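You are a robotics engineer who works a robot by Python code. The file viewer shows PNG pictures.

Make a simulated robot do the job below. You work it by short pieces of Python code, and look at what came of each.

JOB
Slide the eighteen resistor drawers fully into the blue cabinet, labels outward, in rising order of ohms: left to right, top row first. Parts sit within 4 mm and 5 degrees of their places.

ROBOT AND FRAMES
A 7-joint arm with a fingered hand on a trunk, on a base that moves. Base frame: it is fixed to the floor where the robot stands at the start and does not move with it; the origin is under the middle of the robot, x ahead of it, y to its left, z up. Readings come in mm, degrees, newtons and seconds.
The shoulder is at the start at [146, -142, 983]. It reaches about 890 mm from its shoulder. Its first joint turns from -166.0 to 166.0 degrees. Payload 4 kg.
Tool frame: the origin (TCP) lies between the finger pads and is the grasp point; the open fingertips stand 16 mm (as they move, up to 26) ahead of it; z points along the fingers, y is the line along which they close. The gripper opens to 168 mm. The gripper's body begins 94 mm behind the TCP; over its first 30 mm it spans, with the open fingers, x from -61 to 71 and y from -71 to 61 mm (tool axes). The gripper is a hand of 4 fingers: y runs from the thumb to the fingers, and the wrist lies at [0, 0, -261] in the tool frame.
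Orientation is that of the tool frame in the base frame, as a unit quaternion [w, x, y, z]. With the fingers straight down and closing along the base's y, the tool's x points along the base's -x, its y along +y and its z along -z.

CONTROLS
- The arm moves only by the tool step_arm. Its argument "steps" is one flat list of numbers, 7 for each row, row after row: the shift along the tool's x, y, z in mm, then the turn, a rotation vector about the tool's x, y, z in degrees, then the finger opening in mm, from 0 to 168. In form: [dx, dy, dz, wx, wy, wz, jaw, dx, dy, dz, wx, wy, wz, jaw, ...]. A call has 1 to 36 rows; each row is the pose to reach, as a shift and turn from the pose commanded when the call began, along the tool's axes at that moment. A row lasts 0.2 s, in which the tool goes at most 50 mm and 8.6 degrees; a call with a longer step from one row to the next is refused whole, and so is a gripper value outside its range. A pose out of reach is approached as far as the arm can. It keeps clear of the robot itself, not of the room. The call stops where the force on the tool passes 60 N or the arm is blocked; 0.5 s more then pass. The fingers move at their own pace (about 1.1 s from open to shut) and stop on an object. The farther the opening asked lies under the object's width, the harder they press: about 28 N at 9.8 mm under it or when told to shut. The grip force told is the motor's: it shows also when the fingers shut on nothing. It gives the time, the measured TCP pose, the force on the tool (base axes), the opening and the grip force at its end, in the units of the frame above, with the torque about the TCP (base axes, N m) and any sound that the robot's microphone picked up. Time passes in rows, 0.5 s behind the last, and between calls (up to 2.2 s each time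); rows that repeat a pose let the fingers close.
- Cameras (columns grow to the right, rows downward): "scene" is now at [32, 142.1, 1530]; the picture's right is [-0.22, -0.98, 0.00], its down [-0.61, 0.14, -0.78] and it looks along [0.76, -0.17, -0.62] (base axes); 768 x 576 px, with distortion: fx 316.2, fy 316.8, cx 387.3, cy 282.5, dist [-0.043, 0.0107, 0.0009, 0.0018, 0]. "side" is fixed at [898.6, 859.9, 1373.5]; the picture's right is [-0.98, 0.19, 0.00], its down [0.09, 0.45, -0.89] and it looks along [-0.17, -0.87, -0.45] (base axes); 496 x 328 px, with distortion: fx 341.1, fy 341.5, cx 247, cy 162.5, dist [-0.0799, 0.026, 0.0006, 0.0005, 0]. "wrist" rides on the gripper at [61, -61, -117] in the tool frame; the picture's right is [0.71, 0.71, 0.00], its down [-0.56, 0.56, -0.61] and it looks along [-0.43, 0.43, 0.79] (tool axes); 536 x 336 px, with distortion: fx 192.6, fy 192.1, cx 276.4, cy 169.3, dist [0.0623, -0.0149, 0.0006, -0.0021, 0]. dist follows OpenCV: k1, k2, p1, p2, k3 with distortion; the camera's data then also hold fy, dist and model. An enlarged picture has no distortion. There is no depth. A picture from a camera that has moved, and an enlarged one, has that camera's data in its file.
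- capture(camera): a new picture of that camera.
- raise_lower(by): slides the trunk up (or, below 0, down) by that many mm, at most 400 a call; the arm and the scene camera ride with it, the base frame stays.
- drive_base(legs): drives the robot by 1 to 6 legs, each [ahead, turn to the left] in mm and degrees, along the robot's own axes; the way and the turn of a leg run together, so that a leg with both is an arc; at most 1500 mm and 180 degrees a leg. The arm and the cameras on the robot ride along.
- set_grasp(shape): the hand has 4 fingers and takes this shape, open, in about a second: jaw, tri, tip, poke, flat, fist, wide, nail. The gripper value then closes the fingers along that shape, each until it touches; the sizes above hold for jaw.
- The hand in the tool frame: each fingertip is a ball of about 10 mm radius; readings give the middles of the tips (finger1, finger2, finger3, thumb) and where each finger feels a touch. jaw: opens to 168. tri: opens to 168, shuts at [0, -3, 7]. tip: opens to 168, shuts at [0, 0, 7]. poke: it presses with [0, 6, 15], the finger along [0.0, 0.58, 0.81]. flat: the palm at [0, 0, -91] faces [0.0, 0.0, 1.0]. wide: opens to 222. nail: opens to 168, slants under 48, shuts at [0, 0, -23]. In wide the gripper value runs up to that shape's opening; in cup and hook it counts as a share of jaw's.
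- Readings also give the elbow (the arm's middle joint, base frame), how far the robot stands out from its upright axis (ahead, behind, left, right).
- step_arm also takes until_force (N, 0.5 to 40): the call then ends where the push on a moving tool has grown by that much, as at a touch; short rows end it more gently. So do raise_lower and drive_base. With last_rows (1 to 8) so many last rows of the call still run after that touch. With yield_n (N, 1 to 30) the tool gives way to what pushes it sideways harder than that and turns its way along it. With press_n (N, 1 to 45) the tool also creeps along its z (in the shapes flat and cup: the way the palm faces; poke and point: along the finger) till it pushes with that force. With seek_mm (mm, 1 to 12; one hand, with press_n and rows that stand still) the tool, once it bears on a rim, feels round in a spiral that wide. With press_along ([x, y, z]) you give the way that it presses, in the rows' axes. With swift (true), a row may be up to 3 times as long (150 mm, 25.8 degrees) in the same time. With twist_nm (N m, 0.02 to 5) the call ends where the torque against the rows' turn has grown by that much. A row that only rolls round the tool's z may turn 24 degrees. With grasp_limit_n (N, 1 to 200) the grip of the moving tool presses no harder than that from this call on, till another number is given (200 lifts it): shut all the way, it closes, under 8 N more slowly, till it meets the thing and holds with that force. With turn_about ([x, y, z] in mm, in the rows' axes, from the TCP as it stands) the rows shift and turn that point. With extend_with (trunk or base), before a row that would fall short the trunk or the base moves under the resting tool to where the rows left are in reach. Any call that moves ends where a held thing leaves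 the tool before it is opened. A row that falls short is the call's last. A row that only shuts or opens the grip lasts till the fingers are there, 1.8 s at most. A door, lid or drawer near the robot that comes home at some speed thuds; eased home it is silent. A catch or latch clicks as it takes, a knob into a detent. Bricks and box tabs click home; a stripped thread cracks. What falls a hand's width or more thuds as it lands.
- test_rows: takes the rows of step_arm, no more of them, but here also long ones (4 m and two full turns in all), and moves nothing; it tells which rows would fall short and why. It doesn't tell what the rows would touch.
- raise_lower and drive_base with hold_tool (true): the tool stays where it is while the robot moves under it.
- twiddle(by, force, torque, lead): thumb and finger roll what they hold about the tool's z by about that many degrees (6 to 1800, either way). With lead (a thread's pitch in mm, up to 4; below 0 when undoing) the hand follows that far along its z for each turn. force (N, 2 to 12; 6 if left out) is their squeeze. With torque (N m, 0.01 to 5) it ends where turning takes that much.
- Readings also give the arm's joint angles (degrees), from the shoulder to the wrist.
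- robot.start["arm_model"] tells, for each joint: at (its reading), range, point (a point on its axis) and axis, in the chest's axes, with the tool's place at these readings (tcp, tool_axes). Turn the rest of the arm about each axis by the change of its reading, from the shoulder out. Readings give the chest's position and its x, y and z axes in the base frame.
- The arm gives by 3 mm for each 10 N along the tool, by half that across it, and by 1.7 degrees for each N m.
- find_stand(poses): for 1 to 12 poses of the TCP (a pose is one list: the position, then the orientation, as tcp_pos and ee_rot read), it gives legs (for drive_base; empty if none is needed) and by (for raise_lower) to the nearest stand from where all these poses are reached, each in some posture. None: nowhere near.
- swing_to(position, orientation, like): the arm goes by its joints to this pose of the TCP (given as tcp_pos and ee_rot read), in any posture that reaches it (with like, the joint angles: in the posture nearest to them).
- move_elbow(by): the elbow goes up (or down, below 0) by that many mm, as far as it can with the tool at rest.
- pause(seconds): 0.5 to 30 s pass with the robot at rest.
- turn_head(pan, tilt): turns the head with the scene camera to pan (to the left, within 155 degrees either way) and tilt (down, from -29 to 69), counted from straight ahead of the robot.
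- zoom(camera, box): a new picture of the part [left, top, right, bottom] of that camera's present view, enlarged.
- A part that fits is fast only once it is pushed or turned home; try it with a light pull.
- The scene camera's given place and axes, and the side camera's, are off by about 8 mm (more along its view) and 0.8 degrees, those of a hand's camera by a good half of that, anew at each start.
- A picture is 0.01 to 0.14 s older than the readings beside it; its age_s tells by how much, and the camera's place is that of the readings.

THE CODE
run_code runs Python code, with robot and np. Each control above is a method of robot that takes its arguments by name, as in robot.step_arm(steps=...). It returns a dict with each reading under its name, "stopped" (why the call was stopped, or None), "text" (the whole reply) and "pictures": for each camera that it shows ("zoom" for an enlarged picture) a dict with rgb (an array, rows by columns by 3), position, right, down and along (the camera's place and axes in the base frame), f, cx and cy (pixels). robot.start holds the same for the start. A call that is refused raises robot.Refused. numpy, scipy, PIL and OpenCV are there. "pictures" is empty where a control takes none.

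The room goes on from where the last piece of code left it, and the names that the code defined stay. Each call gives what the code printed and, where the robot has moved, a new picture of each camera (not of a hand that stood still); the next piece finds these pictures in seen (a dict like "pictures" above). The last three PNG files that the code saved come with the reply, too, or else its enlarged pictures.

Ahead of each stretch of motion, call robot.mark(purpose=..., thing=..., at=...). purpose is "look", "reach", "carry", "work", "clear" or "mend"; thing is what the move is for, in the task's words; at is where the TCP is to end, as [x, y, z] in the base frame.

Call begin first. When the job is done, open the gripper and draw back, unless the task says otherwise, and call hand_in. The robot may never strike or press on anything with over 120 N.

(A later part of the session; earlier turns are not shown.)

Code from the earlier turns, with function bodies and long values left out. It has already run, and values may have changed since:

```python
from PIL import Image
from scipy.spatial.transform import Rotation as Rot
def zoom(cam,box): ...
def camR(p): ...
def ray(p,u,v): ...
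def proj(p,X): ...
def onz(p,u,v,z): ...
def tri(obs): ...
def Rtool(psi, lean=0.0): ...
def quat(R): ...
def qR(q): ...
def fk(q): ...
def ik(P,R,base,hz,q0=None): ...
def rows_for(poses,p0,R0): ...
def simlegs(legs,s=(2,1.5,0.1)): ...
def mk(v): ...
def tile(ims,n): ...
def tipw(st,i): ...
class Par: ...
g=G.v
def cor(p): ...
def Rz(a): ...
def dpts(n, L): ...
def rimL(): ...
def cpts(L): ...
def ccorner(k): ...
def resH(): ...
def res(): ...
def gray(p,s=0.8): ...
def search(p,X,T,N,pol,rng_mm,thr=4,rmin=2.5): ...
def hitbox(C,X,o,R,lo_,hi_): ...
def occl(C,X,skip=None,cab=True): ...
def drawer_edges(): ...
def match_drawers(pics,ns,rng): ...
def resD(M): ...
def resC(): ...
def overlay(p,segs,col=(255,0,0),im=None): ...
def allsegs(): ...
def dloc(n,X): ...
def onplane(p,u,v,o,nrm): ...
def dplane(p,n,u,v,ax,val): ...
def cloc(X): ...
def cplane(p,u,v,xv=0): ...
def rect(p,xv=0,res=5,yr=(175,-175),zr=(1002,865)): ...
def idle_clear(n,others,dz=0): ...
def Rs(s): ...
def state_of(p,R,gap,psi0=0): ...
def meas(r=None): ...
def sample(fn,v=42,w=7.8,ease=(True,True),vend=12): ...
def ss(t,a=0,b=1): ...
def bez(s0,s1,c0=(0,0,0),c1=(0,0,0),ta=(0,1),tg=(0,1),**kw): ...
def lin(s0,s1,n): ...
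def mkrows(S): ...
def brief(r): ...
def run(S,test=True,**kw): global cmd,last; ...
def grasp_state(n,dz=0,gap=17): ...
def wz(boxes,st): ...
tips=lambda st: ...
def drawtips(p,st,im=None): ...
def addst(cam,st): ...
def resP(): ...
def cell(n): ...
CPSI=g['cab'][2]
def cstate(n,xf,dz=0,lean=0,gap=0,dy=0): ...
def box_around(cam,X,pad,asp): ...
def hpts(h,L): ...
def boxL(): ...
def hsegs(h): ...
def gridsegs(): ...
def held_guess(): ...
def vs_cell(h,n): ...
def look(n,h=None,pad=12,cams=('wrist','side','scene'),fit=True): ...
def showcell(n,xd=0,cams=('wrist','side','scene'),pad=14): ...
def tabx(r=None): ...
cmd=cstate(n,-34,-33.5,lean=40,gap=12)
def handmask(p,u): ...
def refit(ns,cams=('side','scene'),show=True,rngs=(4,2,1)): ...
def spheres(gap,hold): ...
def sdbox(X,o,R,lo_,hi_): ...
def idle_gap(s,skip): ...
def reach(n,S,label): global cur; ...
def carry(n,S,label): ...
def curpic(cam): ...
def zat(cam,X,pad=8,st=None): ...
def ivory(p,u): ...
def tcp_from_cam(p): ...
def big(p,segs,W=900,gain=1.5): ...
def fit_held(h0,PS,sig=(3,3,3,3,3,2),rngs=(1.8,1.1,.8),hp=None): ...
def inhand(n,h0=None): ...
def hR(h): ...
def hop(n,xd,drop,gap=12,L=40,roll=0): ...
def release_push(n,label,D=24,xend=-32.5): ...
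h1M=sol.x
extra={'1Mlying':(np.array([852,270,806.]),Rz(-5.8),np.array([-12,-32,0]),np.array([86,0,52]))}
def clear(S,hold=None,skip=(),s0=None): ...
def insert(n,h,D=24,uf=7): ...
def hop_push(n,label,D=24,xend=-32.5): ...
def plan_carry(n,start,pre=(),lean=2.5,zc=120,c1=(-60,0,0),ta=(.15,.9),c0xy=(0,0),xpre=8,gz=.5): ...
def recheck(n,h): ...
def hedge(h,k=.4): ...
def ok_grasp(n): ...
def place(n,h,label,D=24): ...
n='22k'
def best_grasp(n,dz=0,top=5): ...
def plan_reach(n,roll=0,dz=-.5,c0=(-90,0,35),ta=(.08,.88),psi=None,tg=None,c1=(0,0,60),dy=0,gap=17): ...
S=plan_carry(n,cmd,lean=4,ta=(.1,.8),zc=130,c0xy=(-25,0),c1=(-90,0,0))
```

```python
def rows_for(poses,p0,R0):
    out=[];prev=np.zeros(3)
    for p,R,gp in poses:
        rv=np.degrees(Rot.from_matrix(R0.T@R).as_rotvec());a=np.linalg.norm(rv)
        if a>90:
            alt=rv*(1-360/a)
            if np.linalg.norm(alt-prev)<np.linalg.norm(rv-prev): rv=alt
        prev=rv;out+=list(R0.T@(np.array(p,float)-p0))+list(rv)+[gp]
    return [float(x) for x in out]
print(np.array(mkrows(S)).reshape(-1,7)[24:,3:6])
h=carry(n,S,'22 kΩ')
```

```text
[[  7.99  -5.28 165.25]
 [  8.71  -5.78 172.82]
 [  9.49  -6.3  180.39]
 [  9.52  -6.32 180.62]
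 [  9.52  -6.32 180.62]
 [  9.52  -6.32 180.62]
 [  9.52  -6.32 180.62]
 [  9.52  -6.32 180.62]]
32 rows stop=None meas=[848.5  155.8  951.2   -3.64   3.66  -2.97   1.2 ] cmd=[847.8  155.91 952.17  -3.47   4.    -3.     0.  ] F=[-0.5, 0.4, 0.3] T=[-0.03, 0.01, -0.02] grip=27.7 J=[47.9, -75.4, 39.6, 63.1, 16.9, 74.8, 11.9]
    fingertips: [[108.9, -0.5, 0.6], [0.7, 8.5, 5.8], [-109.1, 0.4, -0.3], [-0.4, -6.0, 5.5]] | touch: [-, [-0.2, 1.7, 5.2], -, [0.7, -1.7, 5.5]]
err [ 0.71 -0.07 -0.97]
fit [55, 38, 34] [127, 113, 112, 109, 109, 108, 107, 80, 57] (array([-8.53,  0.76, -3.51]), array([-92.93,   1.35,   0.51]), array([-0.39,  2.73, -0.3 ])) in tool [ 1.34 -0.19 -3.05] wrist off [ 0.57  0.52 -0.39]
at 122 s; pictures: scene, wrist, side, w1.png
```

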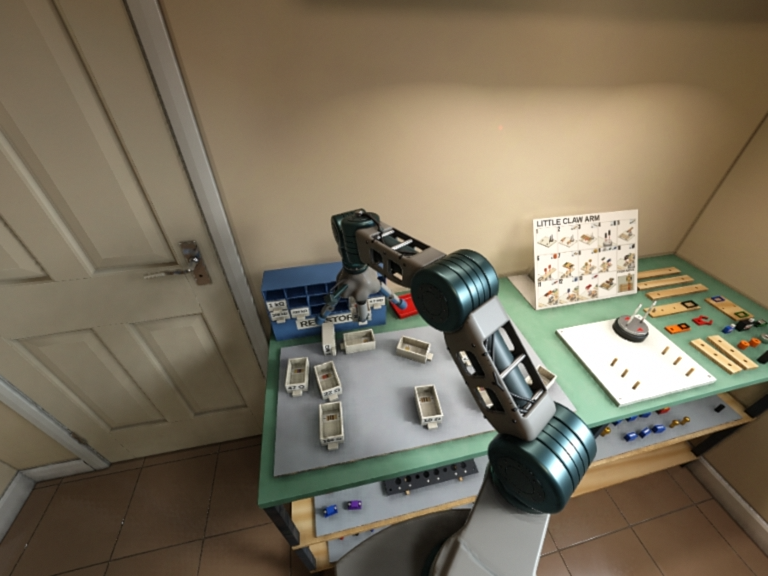

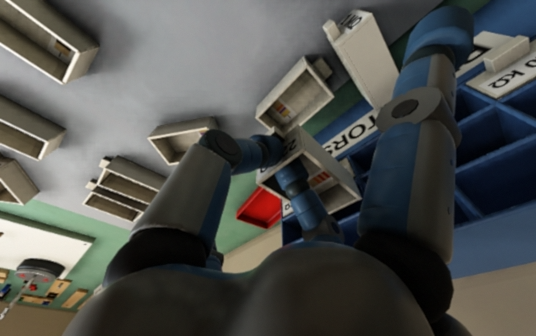

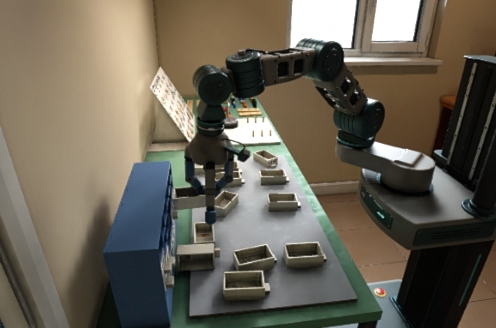

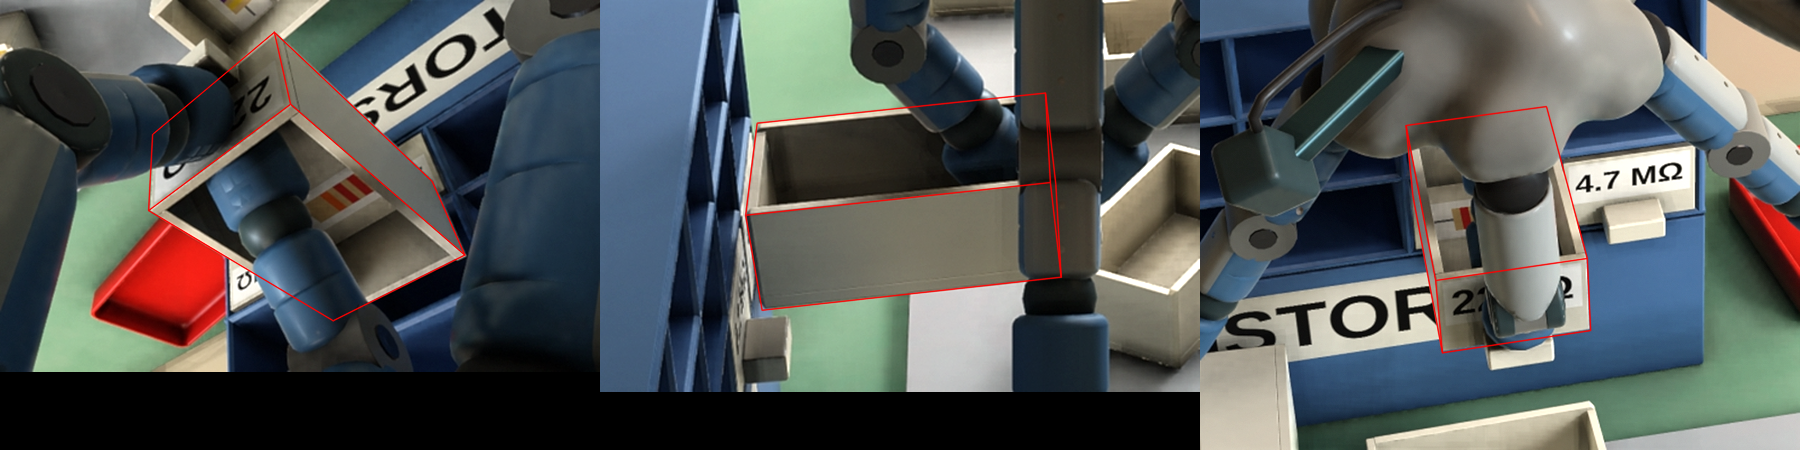

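```python
r=place(n,h,'22 kΩ')
n='47k';refit([n,'470k','22'],show=False)
o=[]
for lx in (22,28,34,40,46,52):
    for roll in (-3,-1.5,0,1.5,3):
        s=np.r_[dpts(n,[lx,-23.5,0])[0],g['d'+n][2]+90,0,roll,17]
        sp=np.array([(124,0,-13,12),(118,0,-7,12),(104,0,-30,11),(100,0,-25,11),(84,0,-48,12)],float)
        c1M=(sdbox(sp[:,:3]@Rs(s).T+s[:3],*extra['1Mlying'])-sp[:,3]).min();b=idle_gap(s,n)
        o.append((round(min(c1M,min(b)[0]-12),1),lx,roll,round(c1M,1),b))
for x in sorted(o,reverse=True)[:8]: print(x)
```

```text
7 rows stop=None meas=[877.5  153.1  947.5   -3.01   9.82  -2.83  11.2 ] cmd=[878.8  152.57 947.06  -3.09  10.03  -2.74  12.  ] F=[0.1, 0.2, 0.1] T=[-0.01, 0.01, 0.01] grip=0.0 J=[48.1, -75.5, 40.3, 63.4, 18.5, 67.7, 10.0]
    fingertips: [[118.8, -0.2, -6.9], [-0.2, 15.6, 6.8], [-117.6, -0.2, -6.6], [-0.1, -16.0, 7.6]]
tcp cab [-62.68  -1.01   9.83]
11:cab 27:cab 47:cab 66:cab 71:1Mlying 54:1Mlying
6 rows stop=None meas=[832.2  156.   911.6   -3.87  40.04   0.2   11.5 ] cmd=[833.82 156.76 912.82  -3.47  40.    -0.    12.  ] F=[-0.3, -0.2, -0.4] T=[0.0, -0.01, 0.01] grip=0.0 J=[77.3, -115.1, 32.4, 97.0, 24.4, 15.8, 24.3]
    fingertips: [[124.2, 0.2, -12.6], [-0.2, 15.6, 6.8], [-123.8, 0.2, -12.2], [-0.1, -15.3, 5.7]]
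11 rows stop=None meas=[905.6  151.7  920.    -3.57  40.02   0.09  12.3 ] cmd=[907.69 152.28 919.67  -3.47  40.     0.    12.  ] F=[-2.4, 0.5, -0.1] T=[-0.02, -0.04, 0.04] grip=0.1 J=[67.9, -100.7, 38.5, 84.3, 22.1, 20.7, 18.7]
    fingertips: [[124.2, 0.2, -12.6], [-0.2, 11.5, 4.5], [-123.8, 0.2, -12.2], [-0.1, -15.3, 5.7]] | touch: [-, [-0.3, 20.8, 7.9], -, -]
tcp cab [-34.55  -0.71 -17.67] touch [-13.54 -84.57 927.32]
47k [869.91 207.47 -92.51] moved [ 0.24 -0.27 -0.05] pts [59, 80] med 0.65
470k [771.95  -9.75  52.89] moved [ 0.1  -0.05  0.06] pts [38, 78] med 0.5
22 [720.99 266.21   6.55] moved [ 0.   -0.07  0.02] pts [80, 80] med 0.65
(np.float64(5.9), 22, 0, np.float64(5.9), [(18.1, '47'), (19.2, '470k')])
(5.0, 22, -1.5, np.float64(5.9), [(17.0, '47'), (21.7, '470k')])
(4.9, 22, 1.5, np.float64(6.3), [(19.6, '47'), (16.9, '470k')])
(3.4, 22, -3, np.float64(6.3), [(15.4, '47'), (23.5, '470k')])
(3.1, 22, 3, np.float64(7.0), [(21.5, '47'), (15.1, '470k')])
(1.2, 28, 1.5, np.float64(1.3), [(23.2, '47'), (13.2, '470k')])
(np.float64(0.4), 28, 0, np.float64(0.4), [(21.1, '47'), (15.7, '470k')])
(np.float64(0.3), 28, -3, np.float64(0.3), [(17.6, '47'), (19.6, '470k')])
at 131 s; pictures: scene, wrist, side, w0.png, w1.png
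```

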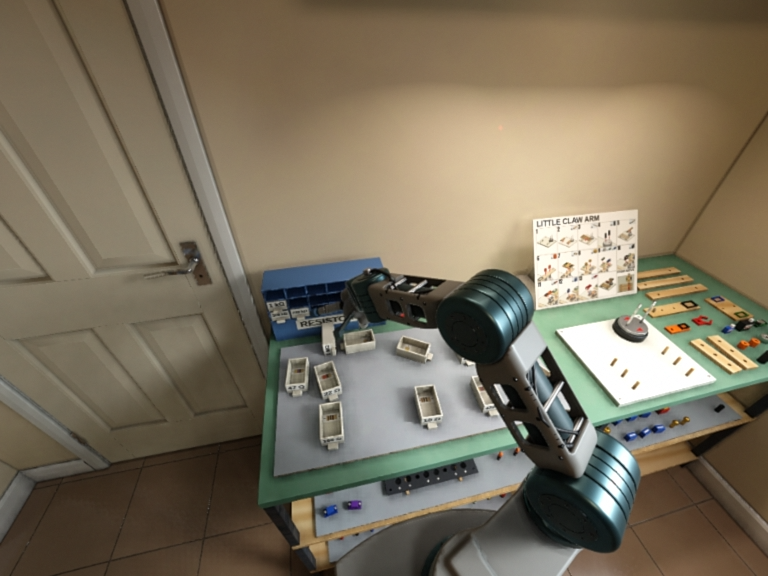

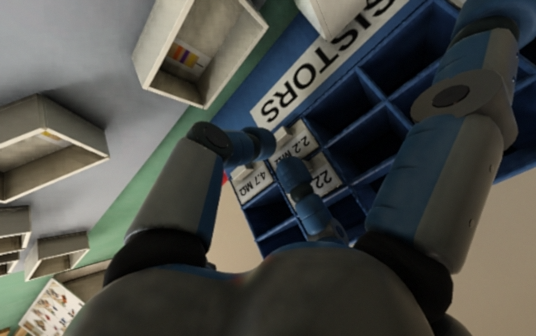

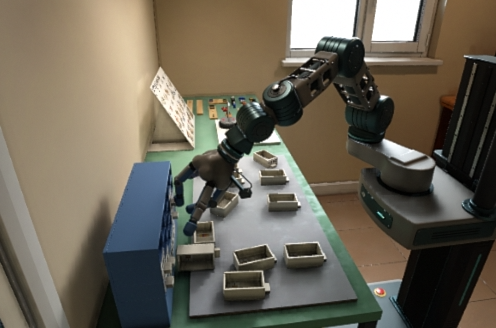

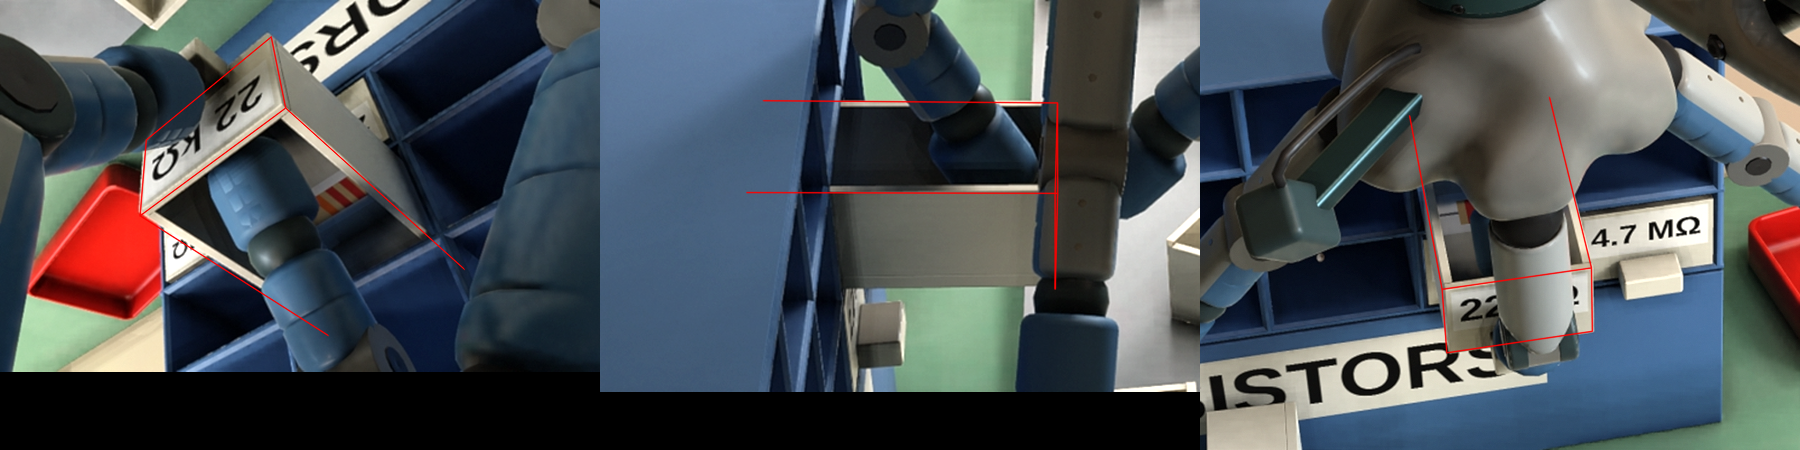

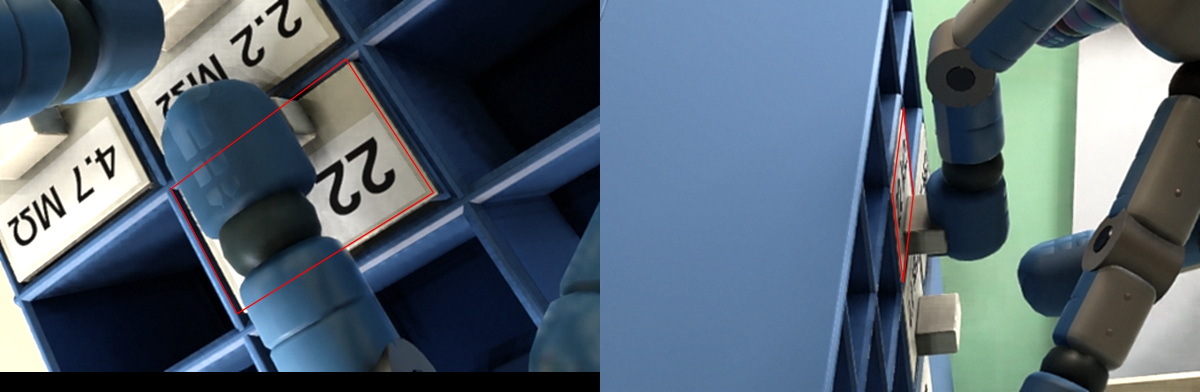

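```python
t=np.r_[dpts(n,[23,-23.5,-.5])[0],g['d'+n][2]+90,0,0,15]
S=plan_reach(n,tg=t,c0=(-80,0,10),ta=(.2,.95),c1=(0,0,45))
reach(n,S,'47 kΩ')
c=cmd.copy();c[6]=0;u1=c.copy();u1[2]+=17
e=np.r_[np.array([697,150,cmd[2]])+Rz(-3)@[23,-23.5,0],87,0,0,0]
hv=e.copy();hv[2]+=22
S=[c,u1]+bez(u1,hv,c0=(-10,0,60),c1=(0,0,35),ta=(.3,1),vend=18)
for d in (11,4,.8): x=e.copy();x[2]+=d;S.append(x)
x=x.copy();x[6]=17;S.append(x)
HS=np.array([(-(lx-23),ly+23.5,z) for lx in (-12,0,42,84.5) for ly in (-25,25) for z in (0,31)],float)
print(len(S),clear(S,hold=HS,skip=[n]))
```

```text
idle [(18.4, '47'), (18.2, '470k')]
10 9:tab22k 34:tab22k 49:tab22k 48:tab22k 38:tab22k 30:tab22k 29:tab22k 20:470k 12:470k 6:470k
10 rows stop=None meas=[845.9  184.   839.8   -2.59  -0.16  -0.    15.3 ] cmd=[845.43 185.52 837.69  -2.51   0.     0.    15.  ] F=[0.6, -0.2, -1.5] T=[0.01, -0.01, 0.02] grip=0.0 J=[48.8, -74.7, 51.5, 65.4, -0.1, 63.2, 25.6]
    fingertips: [[124.2, 0.2, -12.6], [0.9, 17.0, 7.7], [-123.8, 0.2, -12.2], [-0.2, -16.9, 6.8]]
tcp in drawer frame [ 24.5  -22.96   1.61] yaw 89.91832058381657
20 6:470k 1:1Mlying -1:1Mlying 12:1Mlying 33:1Mlying 35:1Mlying 34:470k 33:470k 32:470k 32:470k 32:470k 31:470k 31:470k 31:470k 33:470k 37:470k 38:470k 43:10 43:10 41:10
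at 133 s; pictures: scene, wrist, side, w1.png
```

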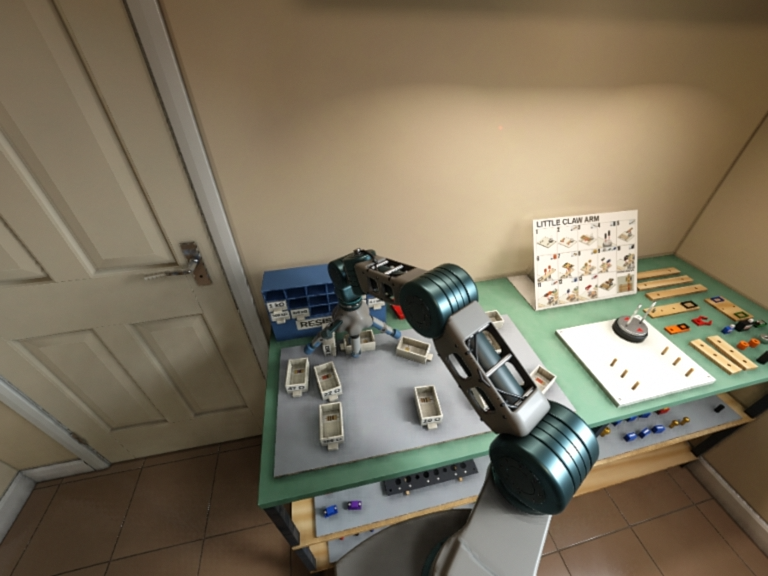

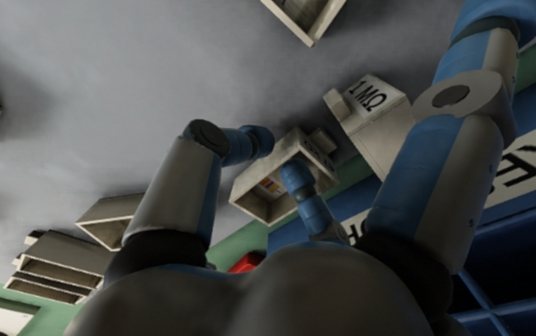

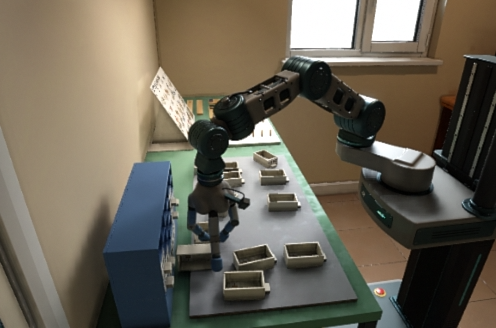

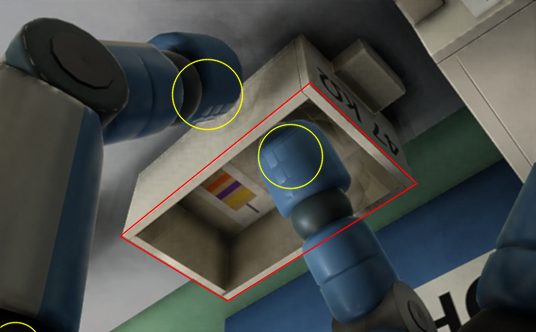

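```python
a=cmd.copy();a[2]-=2;c=a.copy();c[6]=0;u1=c.copy();u1[:3]+=[-6,0,19]
e=np.r_[np.array([697,150,a[2]])+Rz(-3)@[24,-23.5,0],87,0,0,0]
hv=e.copy();hv[2]+=22
S=[a,c,u1]+bez(u1,hv,c0=(-25,0,55),c1=(0,0,35),ta=(.3,1),vend=18)
for d in (11,4,1): x=e.copy();x[2]+=d;S.append(x)
x=x.copy();x[6]=17;S.append(x)
print(len(S),clear(S,hold=HS,skip=[n]))
robot.mark(purpose='carry',thing='47 kΩ drawer, to the free mat for a new grip',at=[float(v) for v in x[:3]])
r=run(S)
m=meas();g['d47k'][:]=np.r_[(m[:3]-Rz(m[3]-90)@[24,-23.5,0])[:2],m[3]-90]
refit([n],cams=('side','scene','wrist'))
```

```text
21 5:470k 5:470k 1:1Mlying -1:1Mlying 18:1Mlying 33:22 35:22 34:470k 33:470k 32:470k 30:470k 29:470k 28:470k 28:470k 29:470k 31:470k 36:470k 45:10 43:10 42:10 41:10
21 rows stop=None meas=[719.4  127.   837.2   87.14  -0.01   0.34  19.  ] cmd=[719.74 125.28 836.69  87.     0.     0.    17.  ] F=[0.1, 0.4, -0.5] T=[0.01, 0.01, 0.0] grip=0.0 J=[70.9, -96.9, 35.2, 94.1, -0.2, 51.0, -64.1]
    fingertips: [[123.1, 0.0, -12.5], [0.5, 17.7, 5.6], [-123.3, -0.4, -10.7], [1.0, -18.4, 5.5]]
47k [697.84 151.41  -3.69] moved [ 1.24 -0.26 -0.83] pts [61, 36, 47] med 0.82
at 139 s; pictures: scene, wrist, side, w2.png
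```

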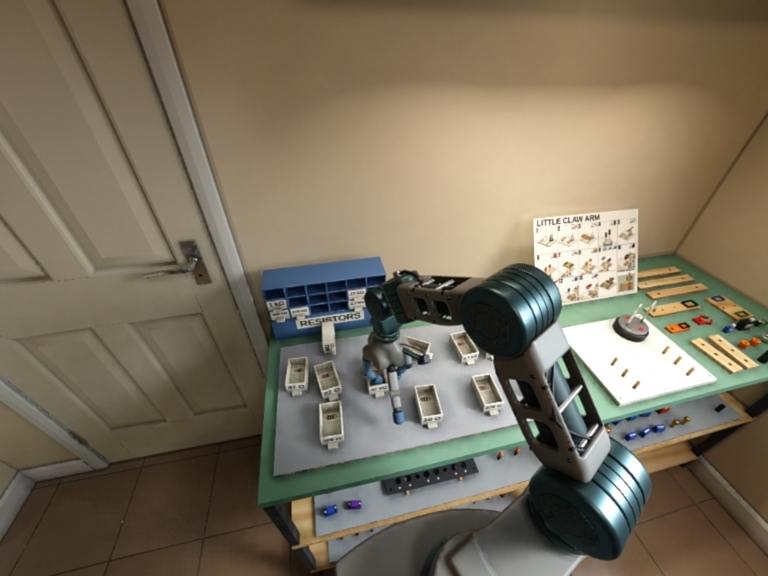

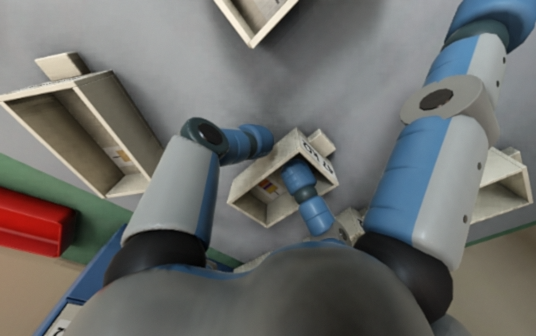

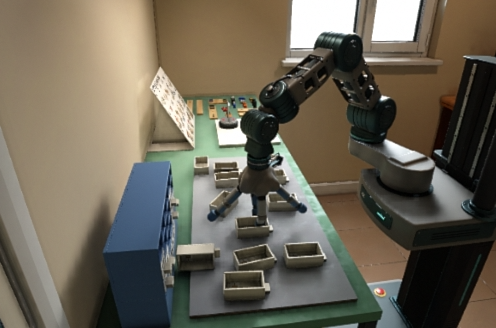

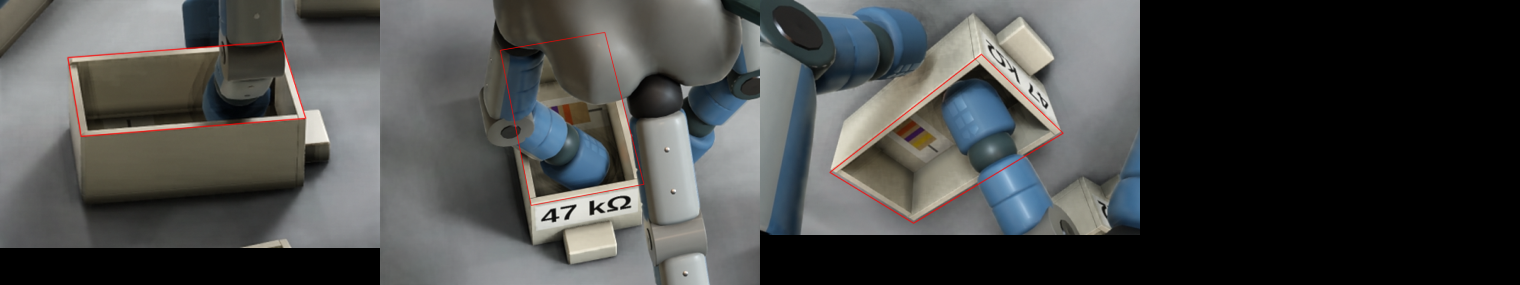

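```python
S=plan_reach(n,roll=1,c0=(0,0,55),ta=(.2,1),c1=(0,0,15));print(np.array(S)[:,:4].round())
reach(n,S,'47 kΩ');ok_grasp(n)
S=plan_carry(n,cmd,lean=4,zc=100,c1=(-40,0,0));h=carry(n,S,'47 kΩ')
```

```text
idle [(16.1, '22'), (22.7, '10')]
16 29:mat 46:mat 48:470k 43:470k 41:470k 41:470k 41:470k 40:470k 40:470k 41:100 39:100 37:100 34:10 22:22 13:22 7:22
[[718. 128. 863.  87.]
 [715. 131. 871.  79.]
 [713. 133. 875.  72.]
 [711. 136. 877.  64.]
 [710. 138. 878.  57.]
 [708. 140. 879.  49.]
 [706. 142. 879.  42.]
 [705. 144. 879.  34.]
 [704. 146. 878.  26.]
 [702. 148. 876.  19.]
 [701. 149. 875.  11.]
 [700. 151. 872.   4.]
 [699. 151. 868.  -4.]
 [699. 151. 855.  -4.]
 [699. 151. 845.  -4.]
 [699. 151. 838.  -4.]]
16 rows stop=None meas=[698.8  152.3  837.4   -3.81  -0.13   1.37  18.9 ] cmd=[699.34 151.31 837.69  -3.69   0.     1.    17.  ] F=[-0.8, 0.0, 0.0] T=[-0.01, -0.03, -0.03] grip=0.0 J=[73.5, -102.6, 34.6, 95.1, -1.8, 49.7, 31.2]
    fingertips: [[124.7, -0.1, -13.0], [0.5, 17.7, 5.6], [-124.1, -0.3, -12.7], [1.0, -18.4, 5.5]]
tcp in drawer frame [ 0.9   0.95 -0.79] yaw -0.11590879096268614
12 7:22 12:22 14:22 36:22 62:470k 76:470k 54:tab22k 36:tab22k 26:tab22k 19:cab 11:cab 6:cab
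12 rows stop=None meas=[844.   100.6  951.9   -3.68   3.45   1.     2.3 ] cmd=[844.45 100.61 952.17  -3.47   4.     1.     0.  ] F=[0.2, -0.2, -0.4] T=[0.01, 0.03, 0.01] grip=28.3 J=[55.9, -73.6, 37.0, 66.6, 0.7, 72.8, 17.6]
    fingertips: [[97.1, 0.1, 4.9], [-0.1, 6.0, 4.9], [-96.8, -0.3, 3.7], [-0.6, -8.0, 5.0]] | touch: [-, [-0.1, 1.3, 5.0], -, [0.1, -1.9, 4.8]]
err [-0.44 -0.04 -0.27]
fit [56, 47, 22] [125, 123, 123, 123, 123, 114, 110, 93, 64] (array([-10.69,  -0.62,   3.2 ]), array([-95.18,  -0.23,   1.77]), array([-0.27, -0.97, -0.49])) in tool [-0.   -2.29 -3.68] wrist off [ 0.9  -0.66 -1.82]
at 146 s; pictures: scene, wrist, side, w0.png, w1.png
```

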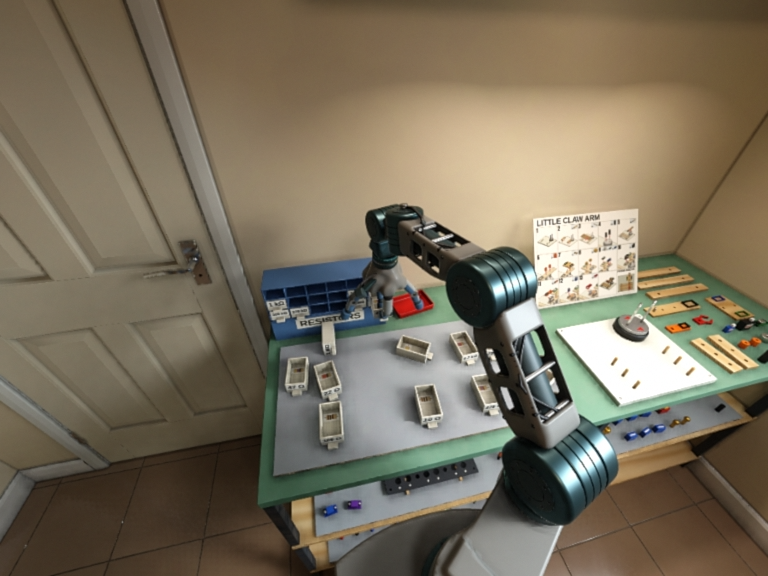

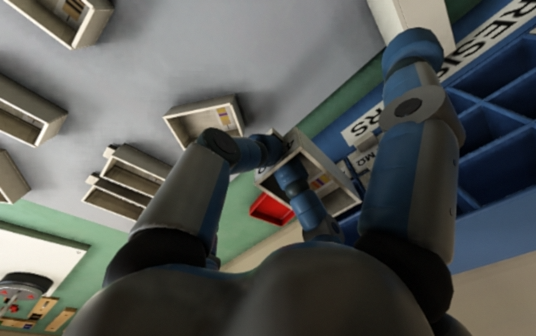

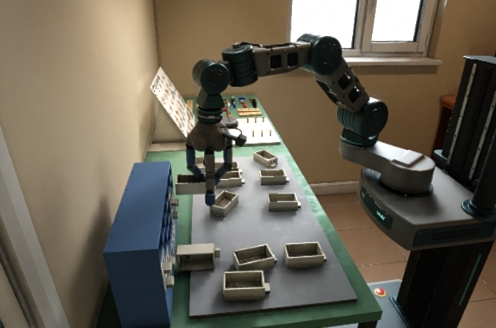

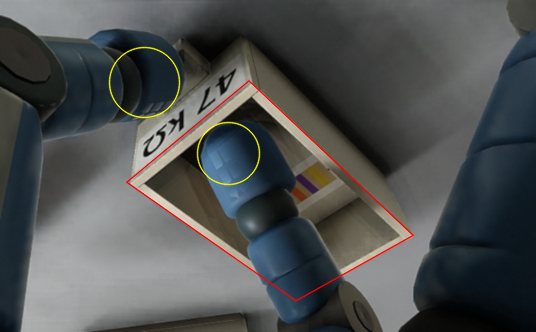

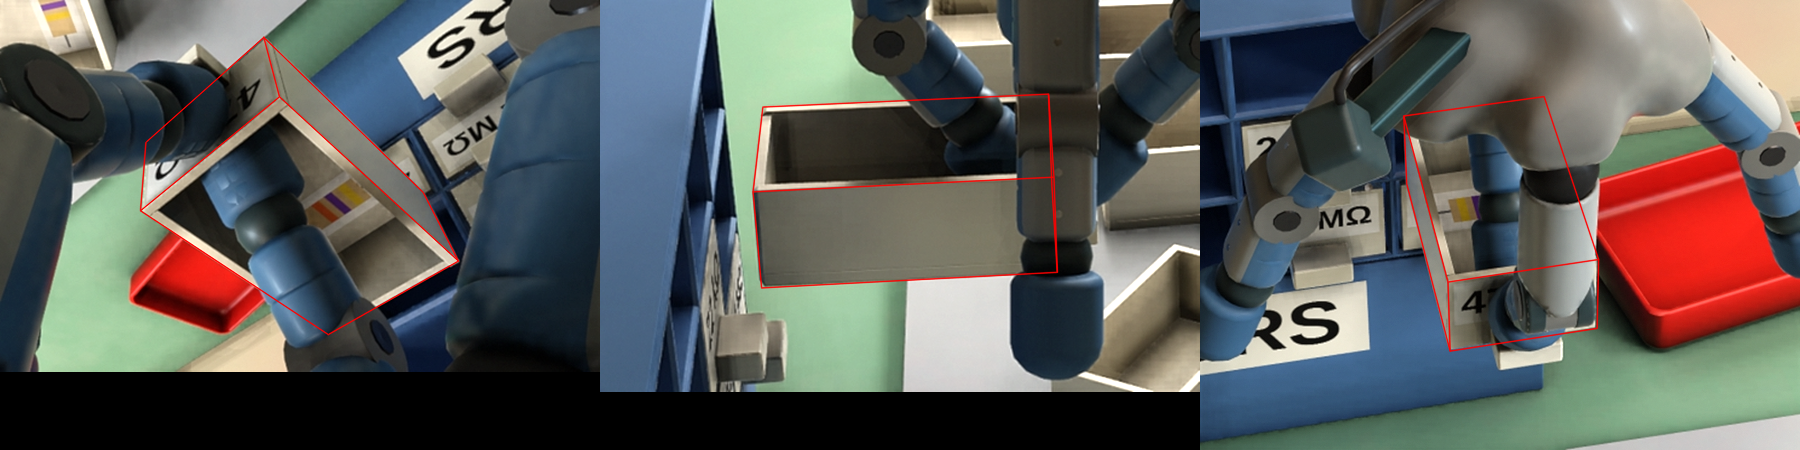

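```python
r=place(n,h,'47 kΩ')
B=hpts(h1M,boxL());PS=[zat('side',B,8),zat('scene',B,8)]
Image.fromarray(tile([big(p,hsegs(h1M),800,1.1) for p in PS],2)).save('w2.png')
```

```text
7 rows stop=None meas=[878.6   97.6  944.7   -3.23   6.05   1.23  11.9 ] cmd=[878.69  98.67 946.22  -3.23   6.33   1.48  12.  ] F=[-0.3, -0.5, -0.5] T=[0.0, 0.01, 0.02] grip=0.1 J=[55.2, -71.8, 43.2, 58.8, 1.4, 71.9, 15.3]
    fingertips: [[119.7, 0.5, -8.3], [-0.5, 15.2, 6.1], [-118.6, -0.4, -8.5], [-0.9, -14.7, 5.0]]
tcp cab [-58.23  -0.94   7.03]
8:cab 27:cab 47:cab 66:cab 73:1Mlying 55:1Mlying
6 rows stop=None meas=[831.4   99.6  914.1   -3.69  39.61   0.21  13.2 ] cmd=[830.47 101.46 912.82  -3.47  40.     0.    12.  ] F=[-0.3, 0.0, -0.9] T=[0.03, 0.01, 0.01] grip=0.1 J=[86.7, -115.2, 31.7, 97.3, 18.6, 14.4, 18.4]
    fingertips: [[123.9, -0.7, -12.9], [0.1, 14.5, 7.1], [-123.4, -0.4, -13.4], [-0.8, -15.2, 6.0]]
11 rows stop=None meas=[902.2   96.1  919.3   -3.59  39.43   0.17  12.9 ] cmd=[904.34  96.98 919.67  -3.47  40.     0.    12.  ] F=[-4.1, 1.1, 0.4] T=[-0.02, -0.03, 0.03] grip=0.1 J=[76.3, -101.5, 38.5, 84.4, 17.0, 19.7, 14.5]
    fingertips: [[123.9, -0.7, -12.9], [-0.4, 11.6, 5.3], [-123.4, -0.4, -13.4], [-0.8, -15.2, 6.0]] | touch: [-, [-0.3, 21.0, 7.8], -, -]
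tcp cab [-34.58  -1.01 -18.37] touch [ -13.4  -140.27  926.61]
at 155 s; pictures: scene, wrist, side, w0.png, w1.png, w2.png
```

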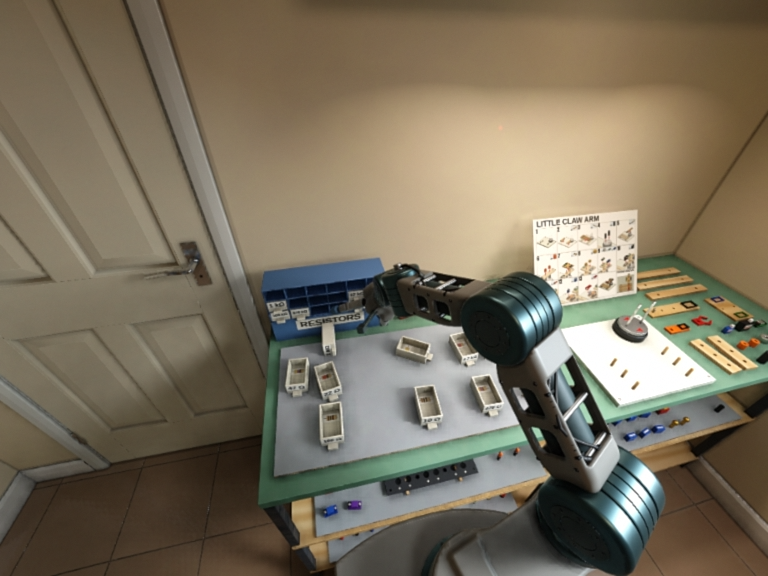

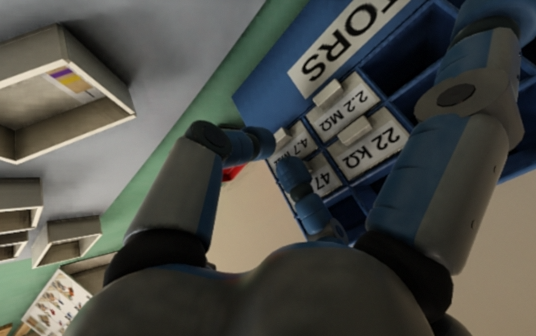

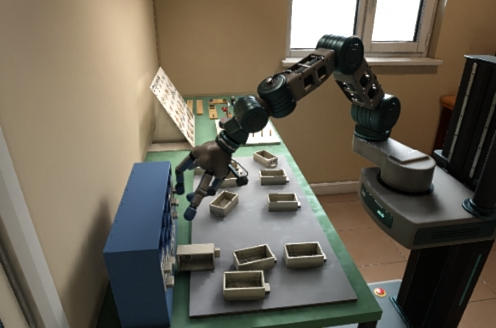

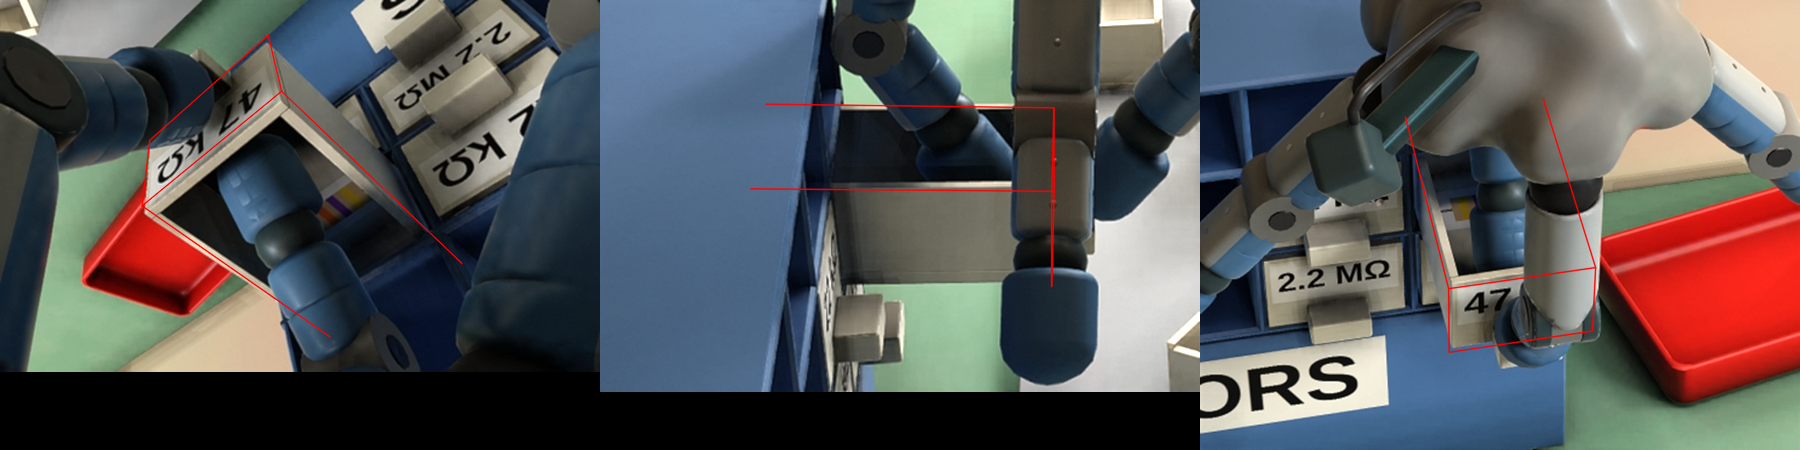

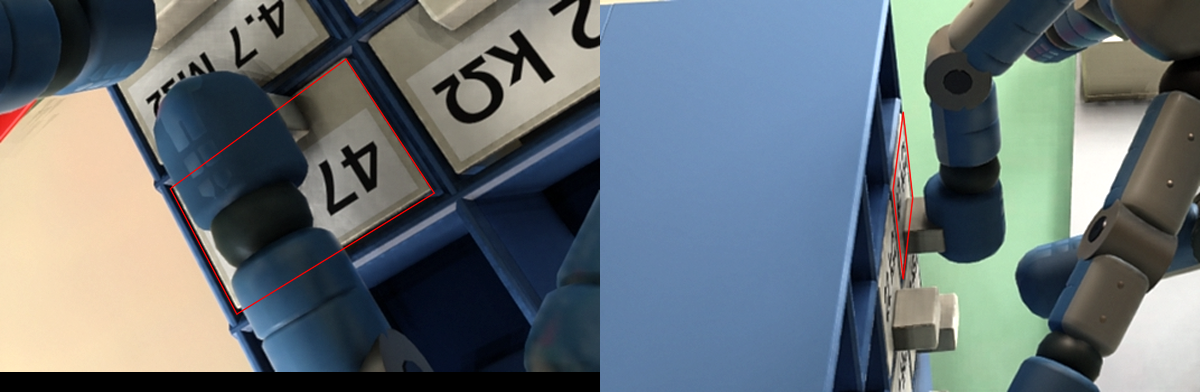

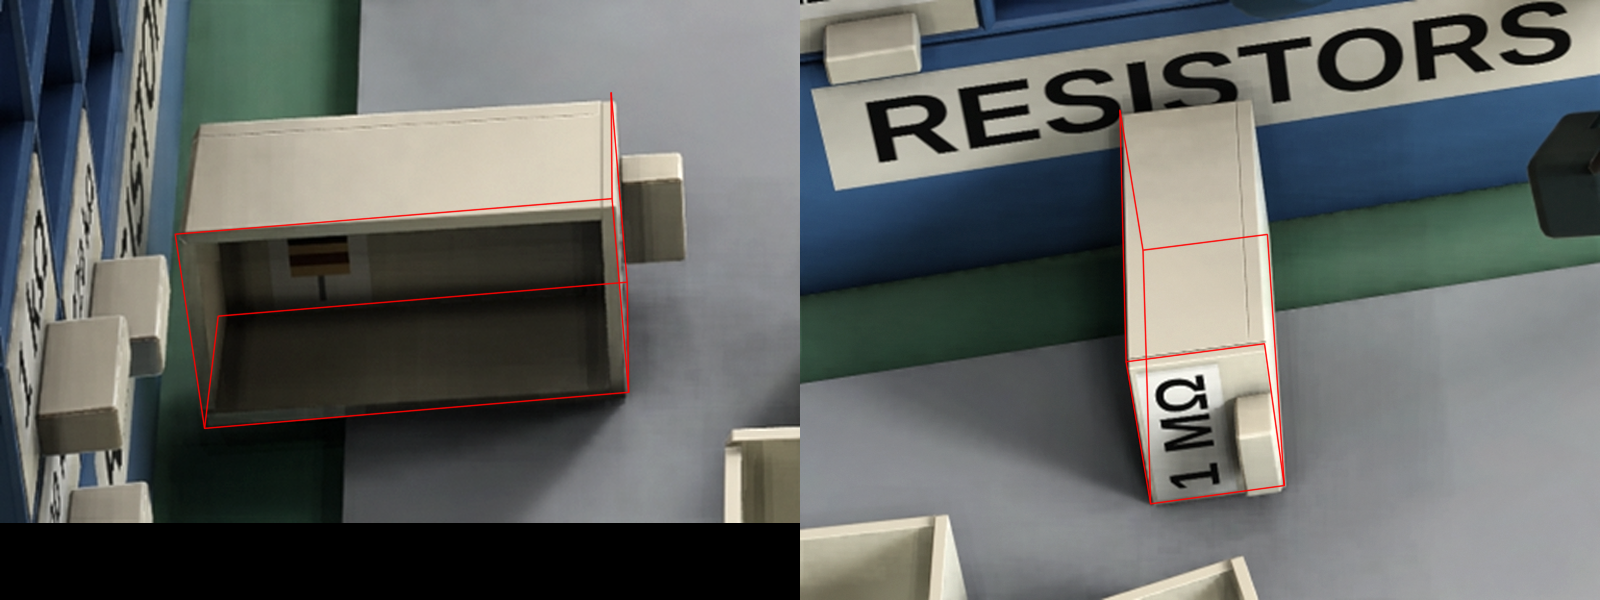

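```python
Rd=Rz(-5.5);piv=np.array([849.5,238,806.5])+Rd@[29,0,0]
def tipstate(ang,extra_y=0,dz=0):
    a=np.radians(ang);return np.r_[piv+Rd@[0,59.4*np.cos(a)+12+extra_y,59.4*np.sin(a)+3+dz],-5.5,15,0,4]
t=tipstate(57.4,9);hv=tipstate(57.4,14,14)
S=bez(cmd,hv,c0=(-55,0,5),c1=(-5,0,35),ta=(.1,.9),vend=20)+[tipstate(57.4,11,5),t]
print(len(S),clear(S))
robot.mark(purpose='mend',thing='fallen 1 MΩ drawer',at=[float(v) for v in tipstate(100)[:3]])
r=run(S)
PS=[zat(c,np.vstack([B,t[:3]]),8) for c in ('side','scene','wrist')]
Image.fromarray(tile([big(p,[],600,1.1) for p in PS],3)).save('w1.png')
```

```text
9 6:tab47k 25:tab22k 30:tab22k 29:1Mlying 20:1Mlying 16:1Mlying 16:1Mlying 12:1Mlying 10:1Mlying
9 rows stop=None meas=[883.3  288.1  858.1   -5.47  14.88  -0.02   5.1 ] cmd=[883.45 287.98 859.54  -5.5   15.     0.     4.  ] F=[0.6, 0.1, 0.0] T=[-0.01, 0.04, 0.04] grip=0.1 J=[41.1, -81.7, 52.4, 60.6, 17.8, 54.7, 27.4]
    fingertips: [[123.9, -0.7, -12.9], [-0.4, 11.1, 6.6], [-123.4, -0.4, -13.4], [-0.4, -12.4, 7.3]]
at 157 s; pictures: scene, wrist, side, w1.png
```

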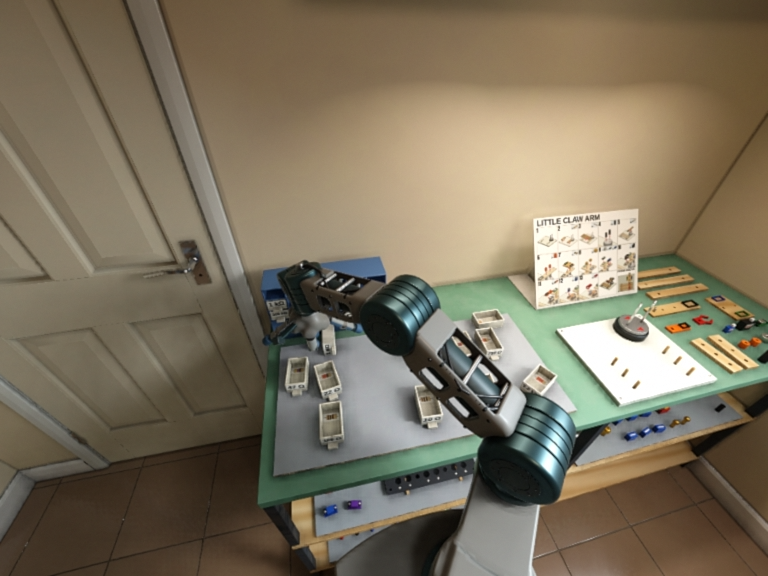

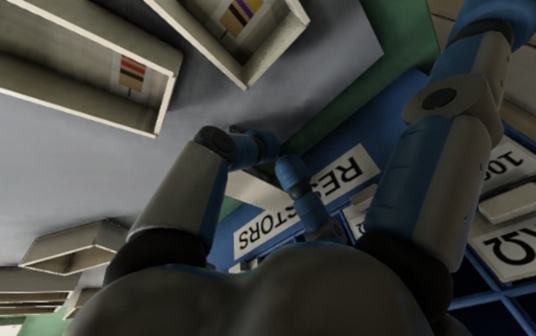

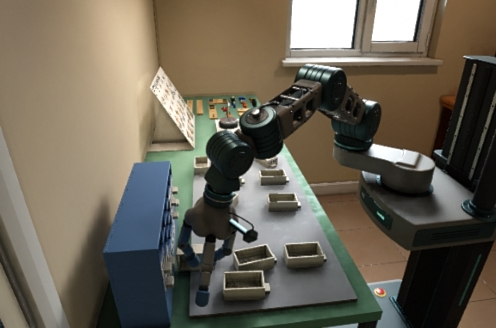

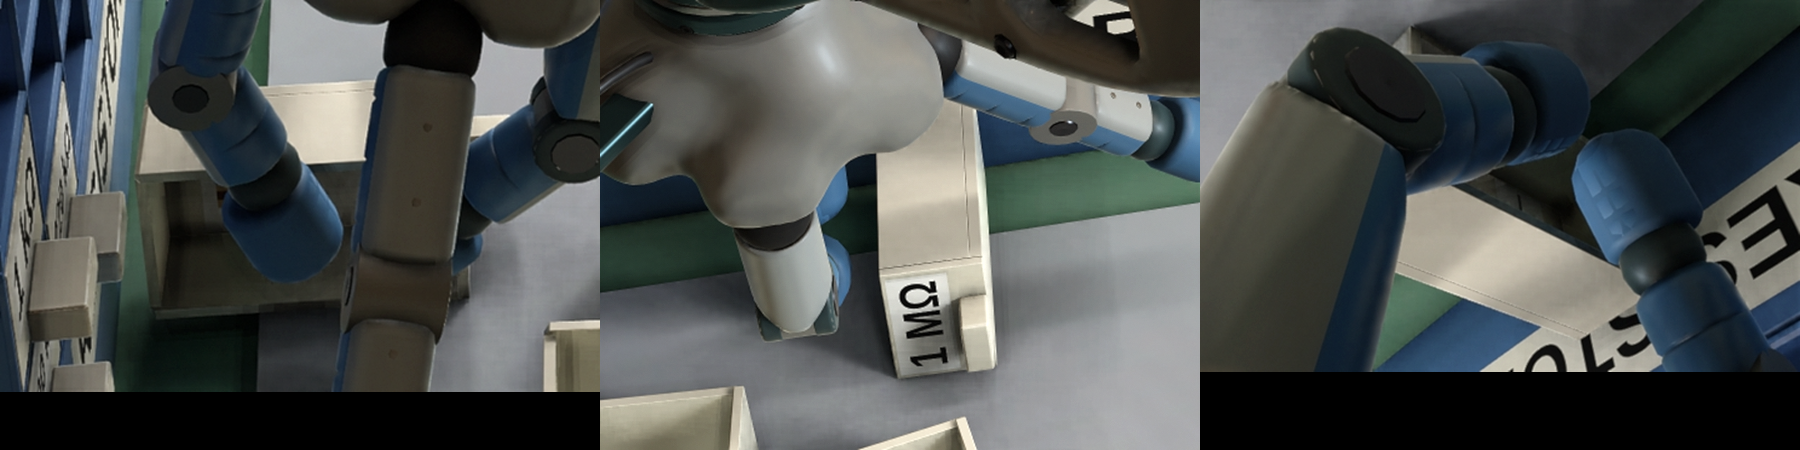

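```python
S=[tipstate(57.4,2,.7)]+[tipstate(a,0,.7) for a in (61,67,73,79,85,91,97,102)]
r=run(S,until_force=4)
B2=np.array([[840,170,806],[940,170,806],[840,270,860],[940,270,860.]])
PS=[zat(c,B2,8) for c in ('side','scene','wrist')]
Image.fromarray(tile([big(p,[],600,1.1) for p in PS],3)).save('w1.png')
```

```text
9 rows stop=None meas=[875.5  234.2  868.1   -5.47  14.88  -0.02   4.6 ] cmd=[878.33 234.87 868.3   -5.5   15.     0.     4.  ] F=[0.4, 0.4, -0.4] T=[0.01, -0.01, -0.04] grip=0.0 J=[51.0, -87.0, 49.9, 63.8, 15.7, 53.4, 24.7]
    fingertips: [[123.9, -0.7, -12.9], [-0.4, 11.1, 6.6], [-123.4, -0.4, -13.4], [-0.4, -12.4, 7.3]]
at 160 s; pictures: scene, wrist, side, w1.png
```

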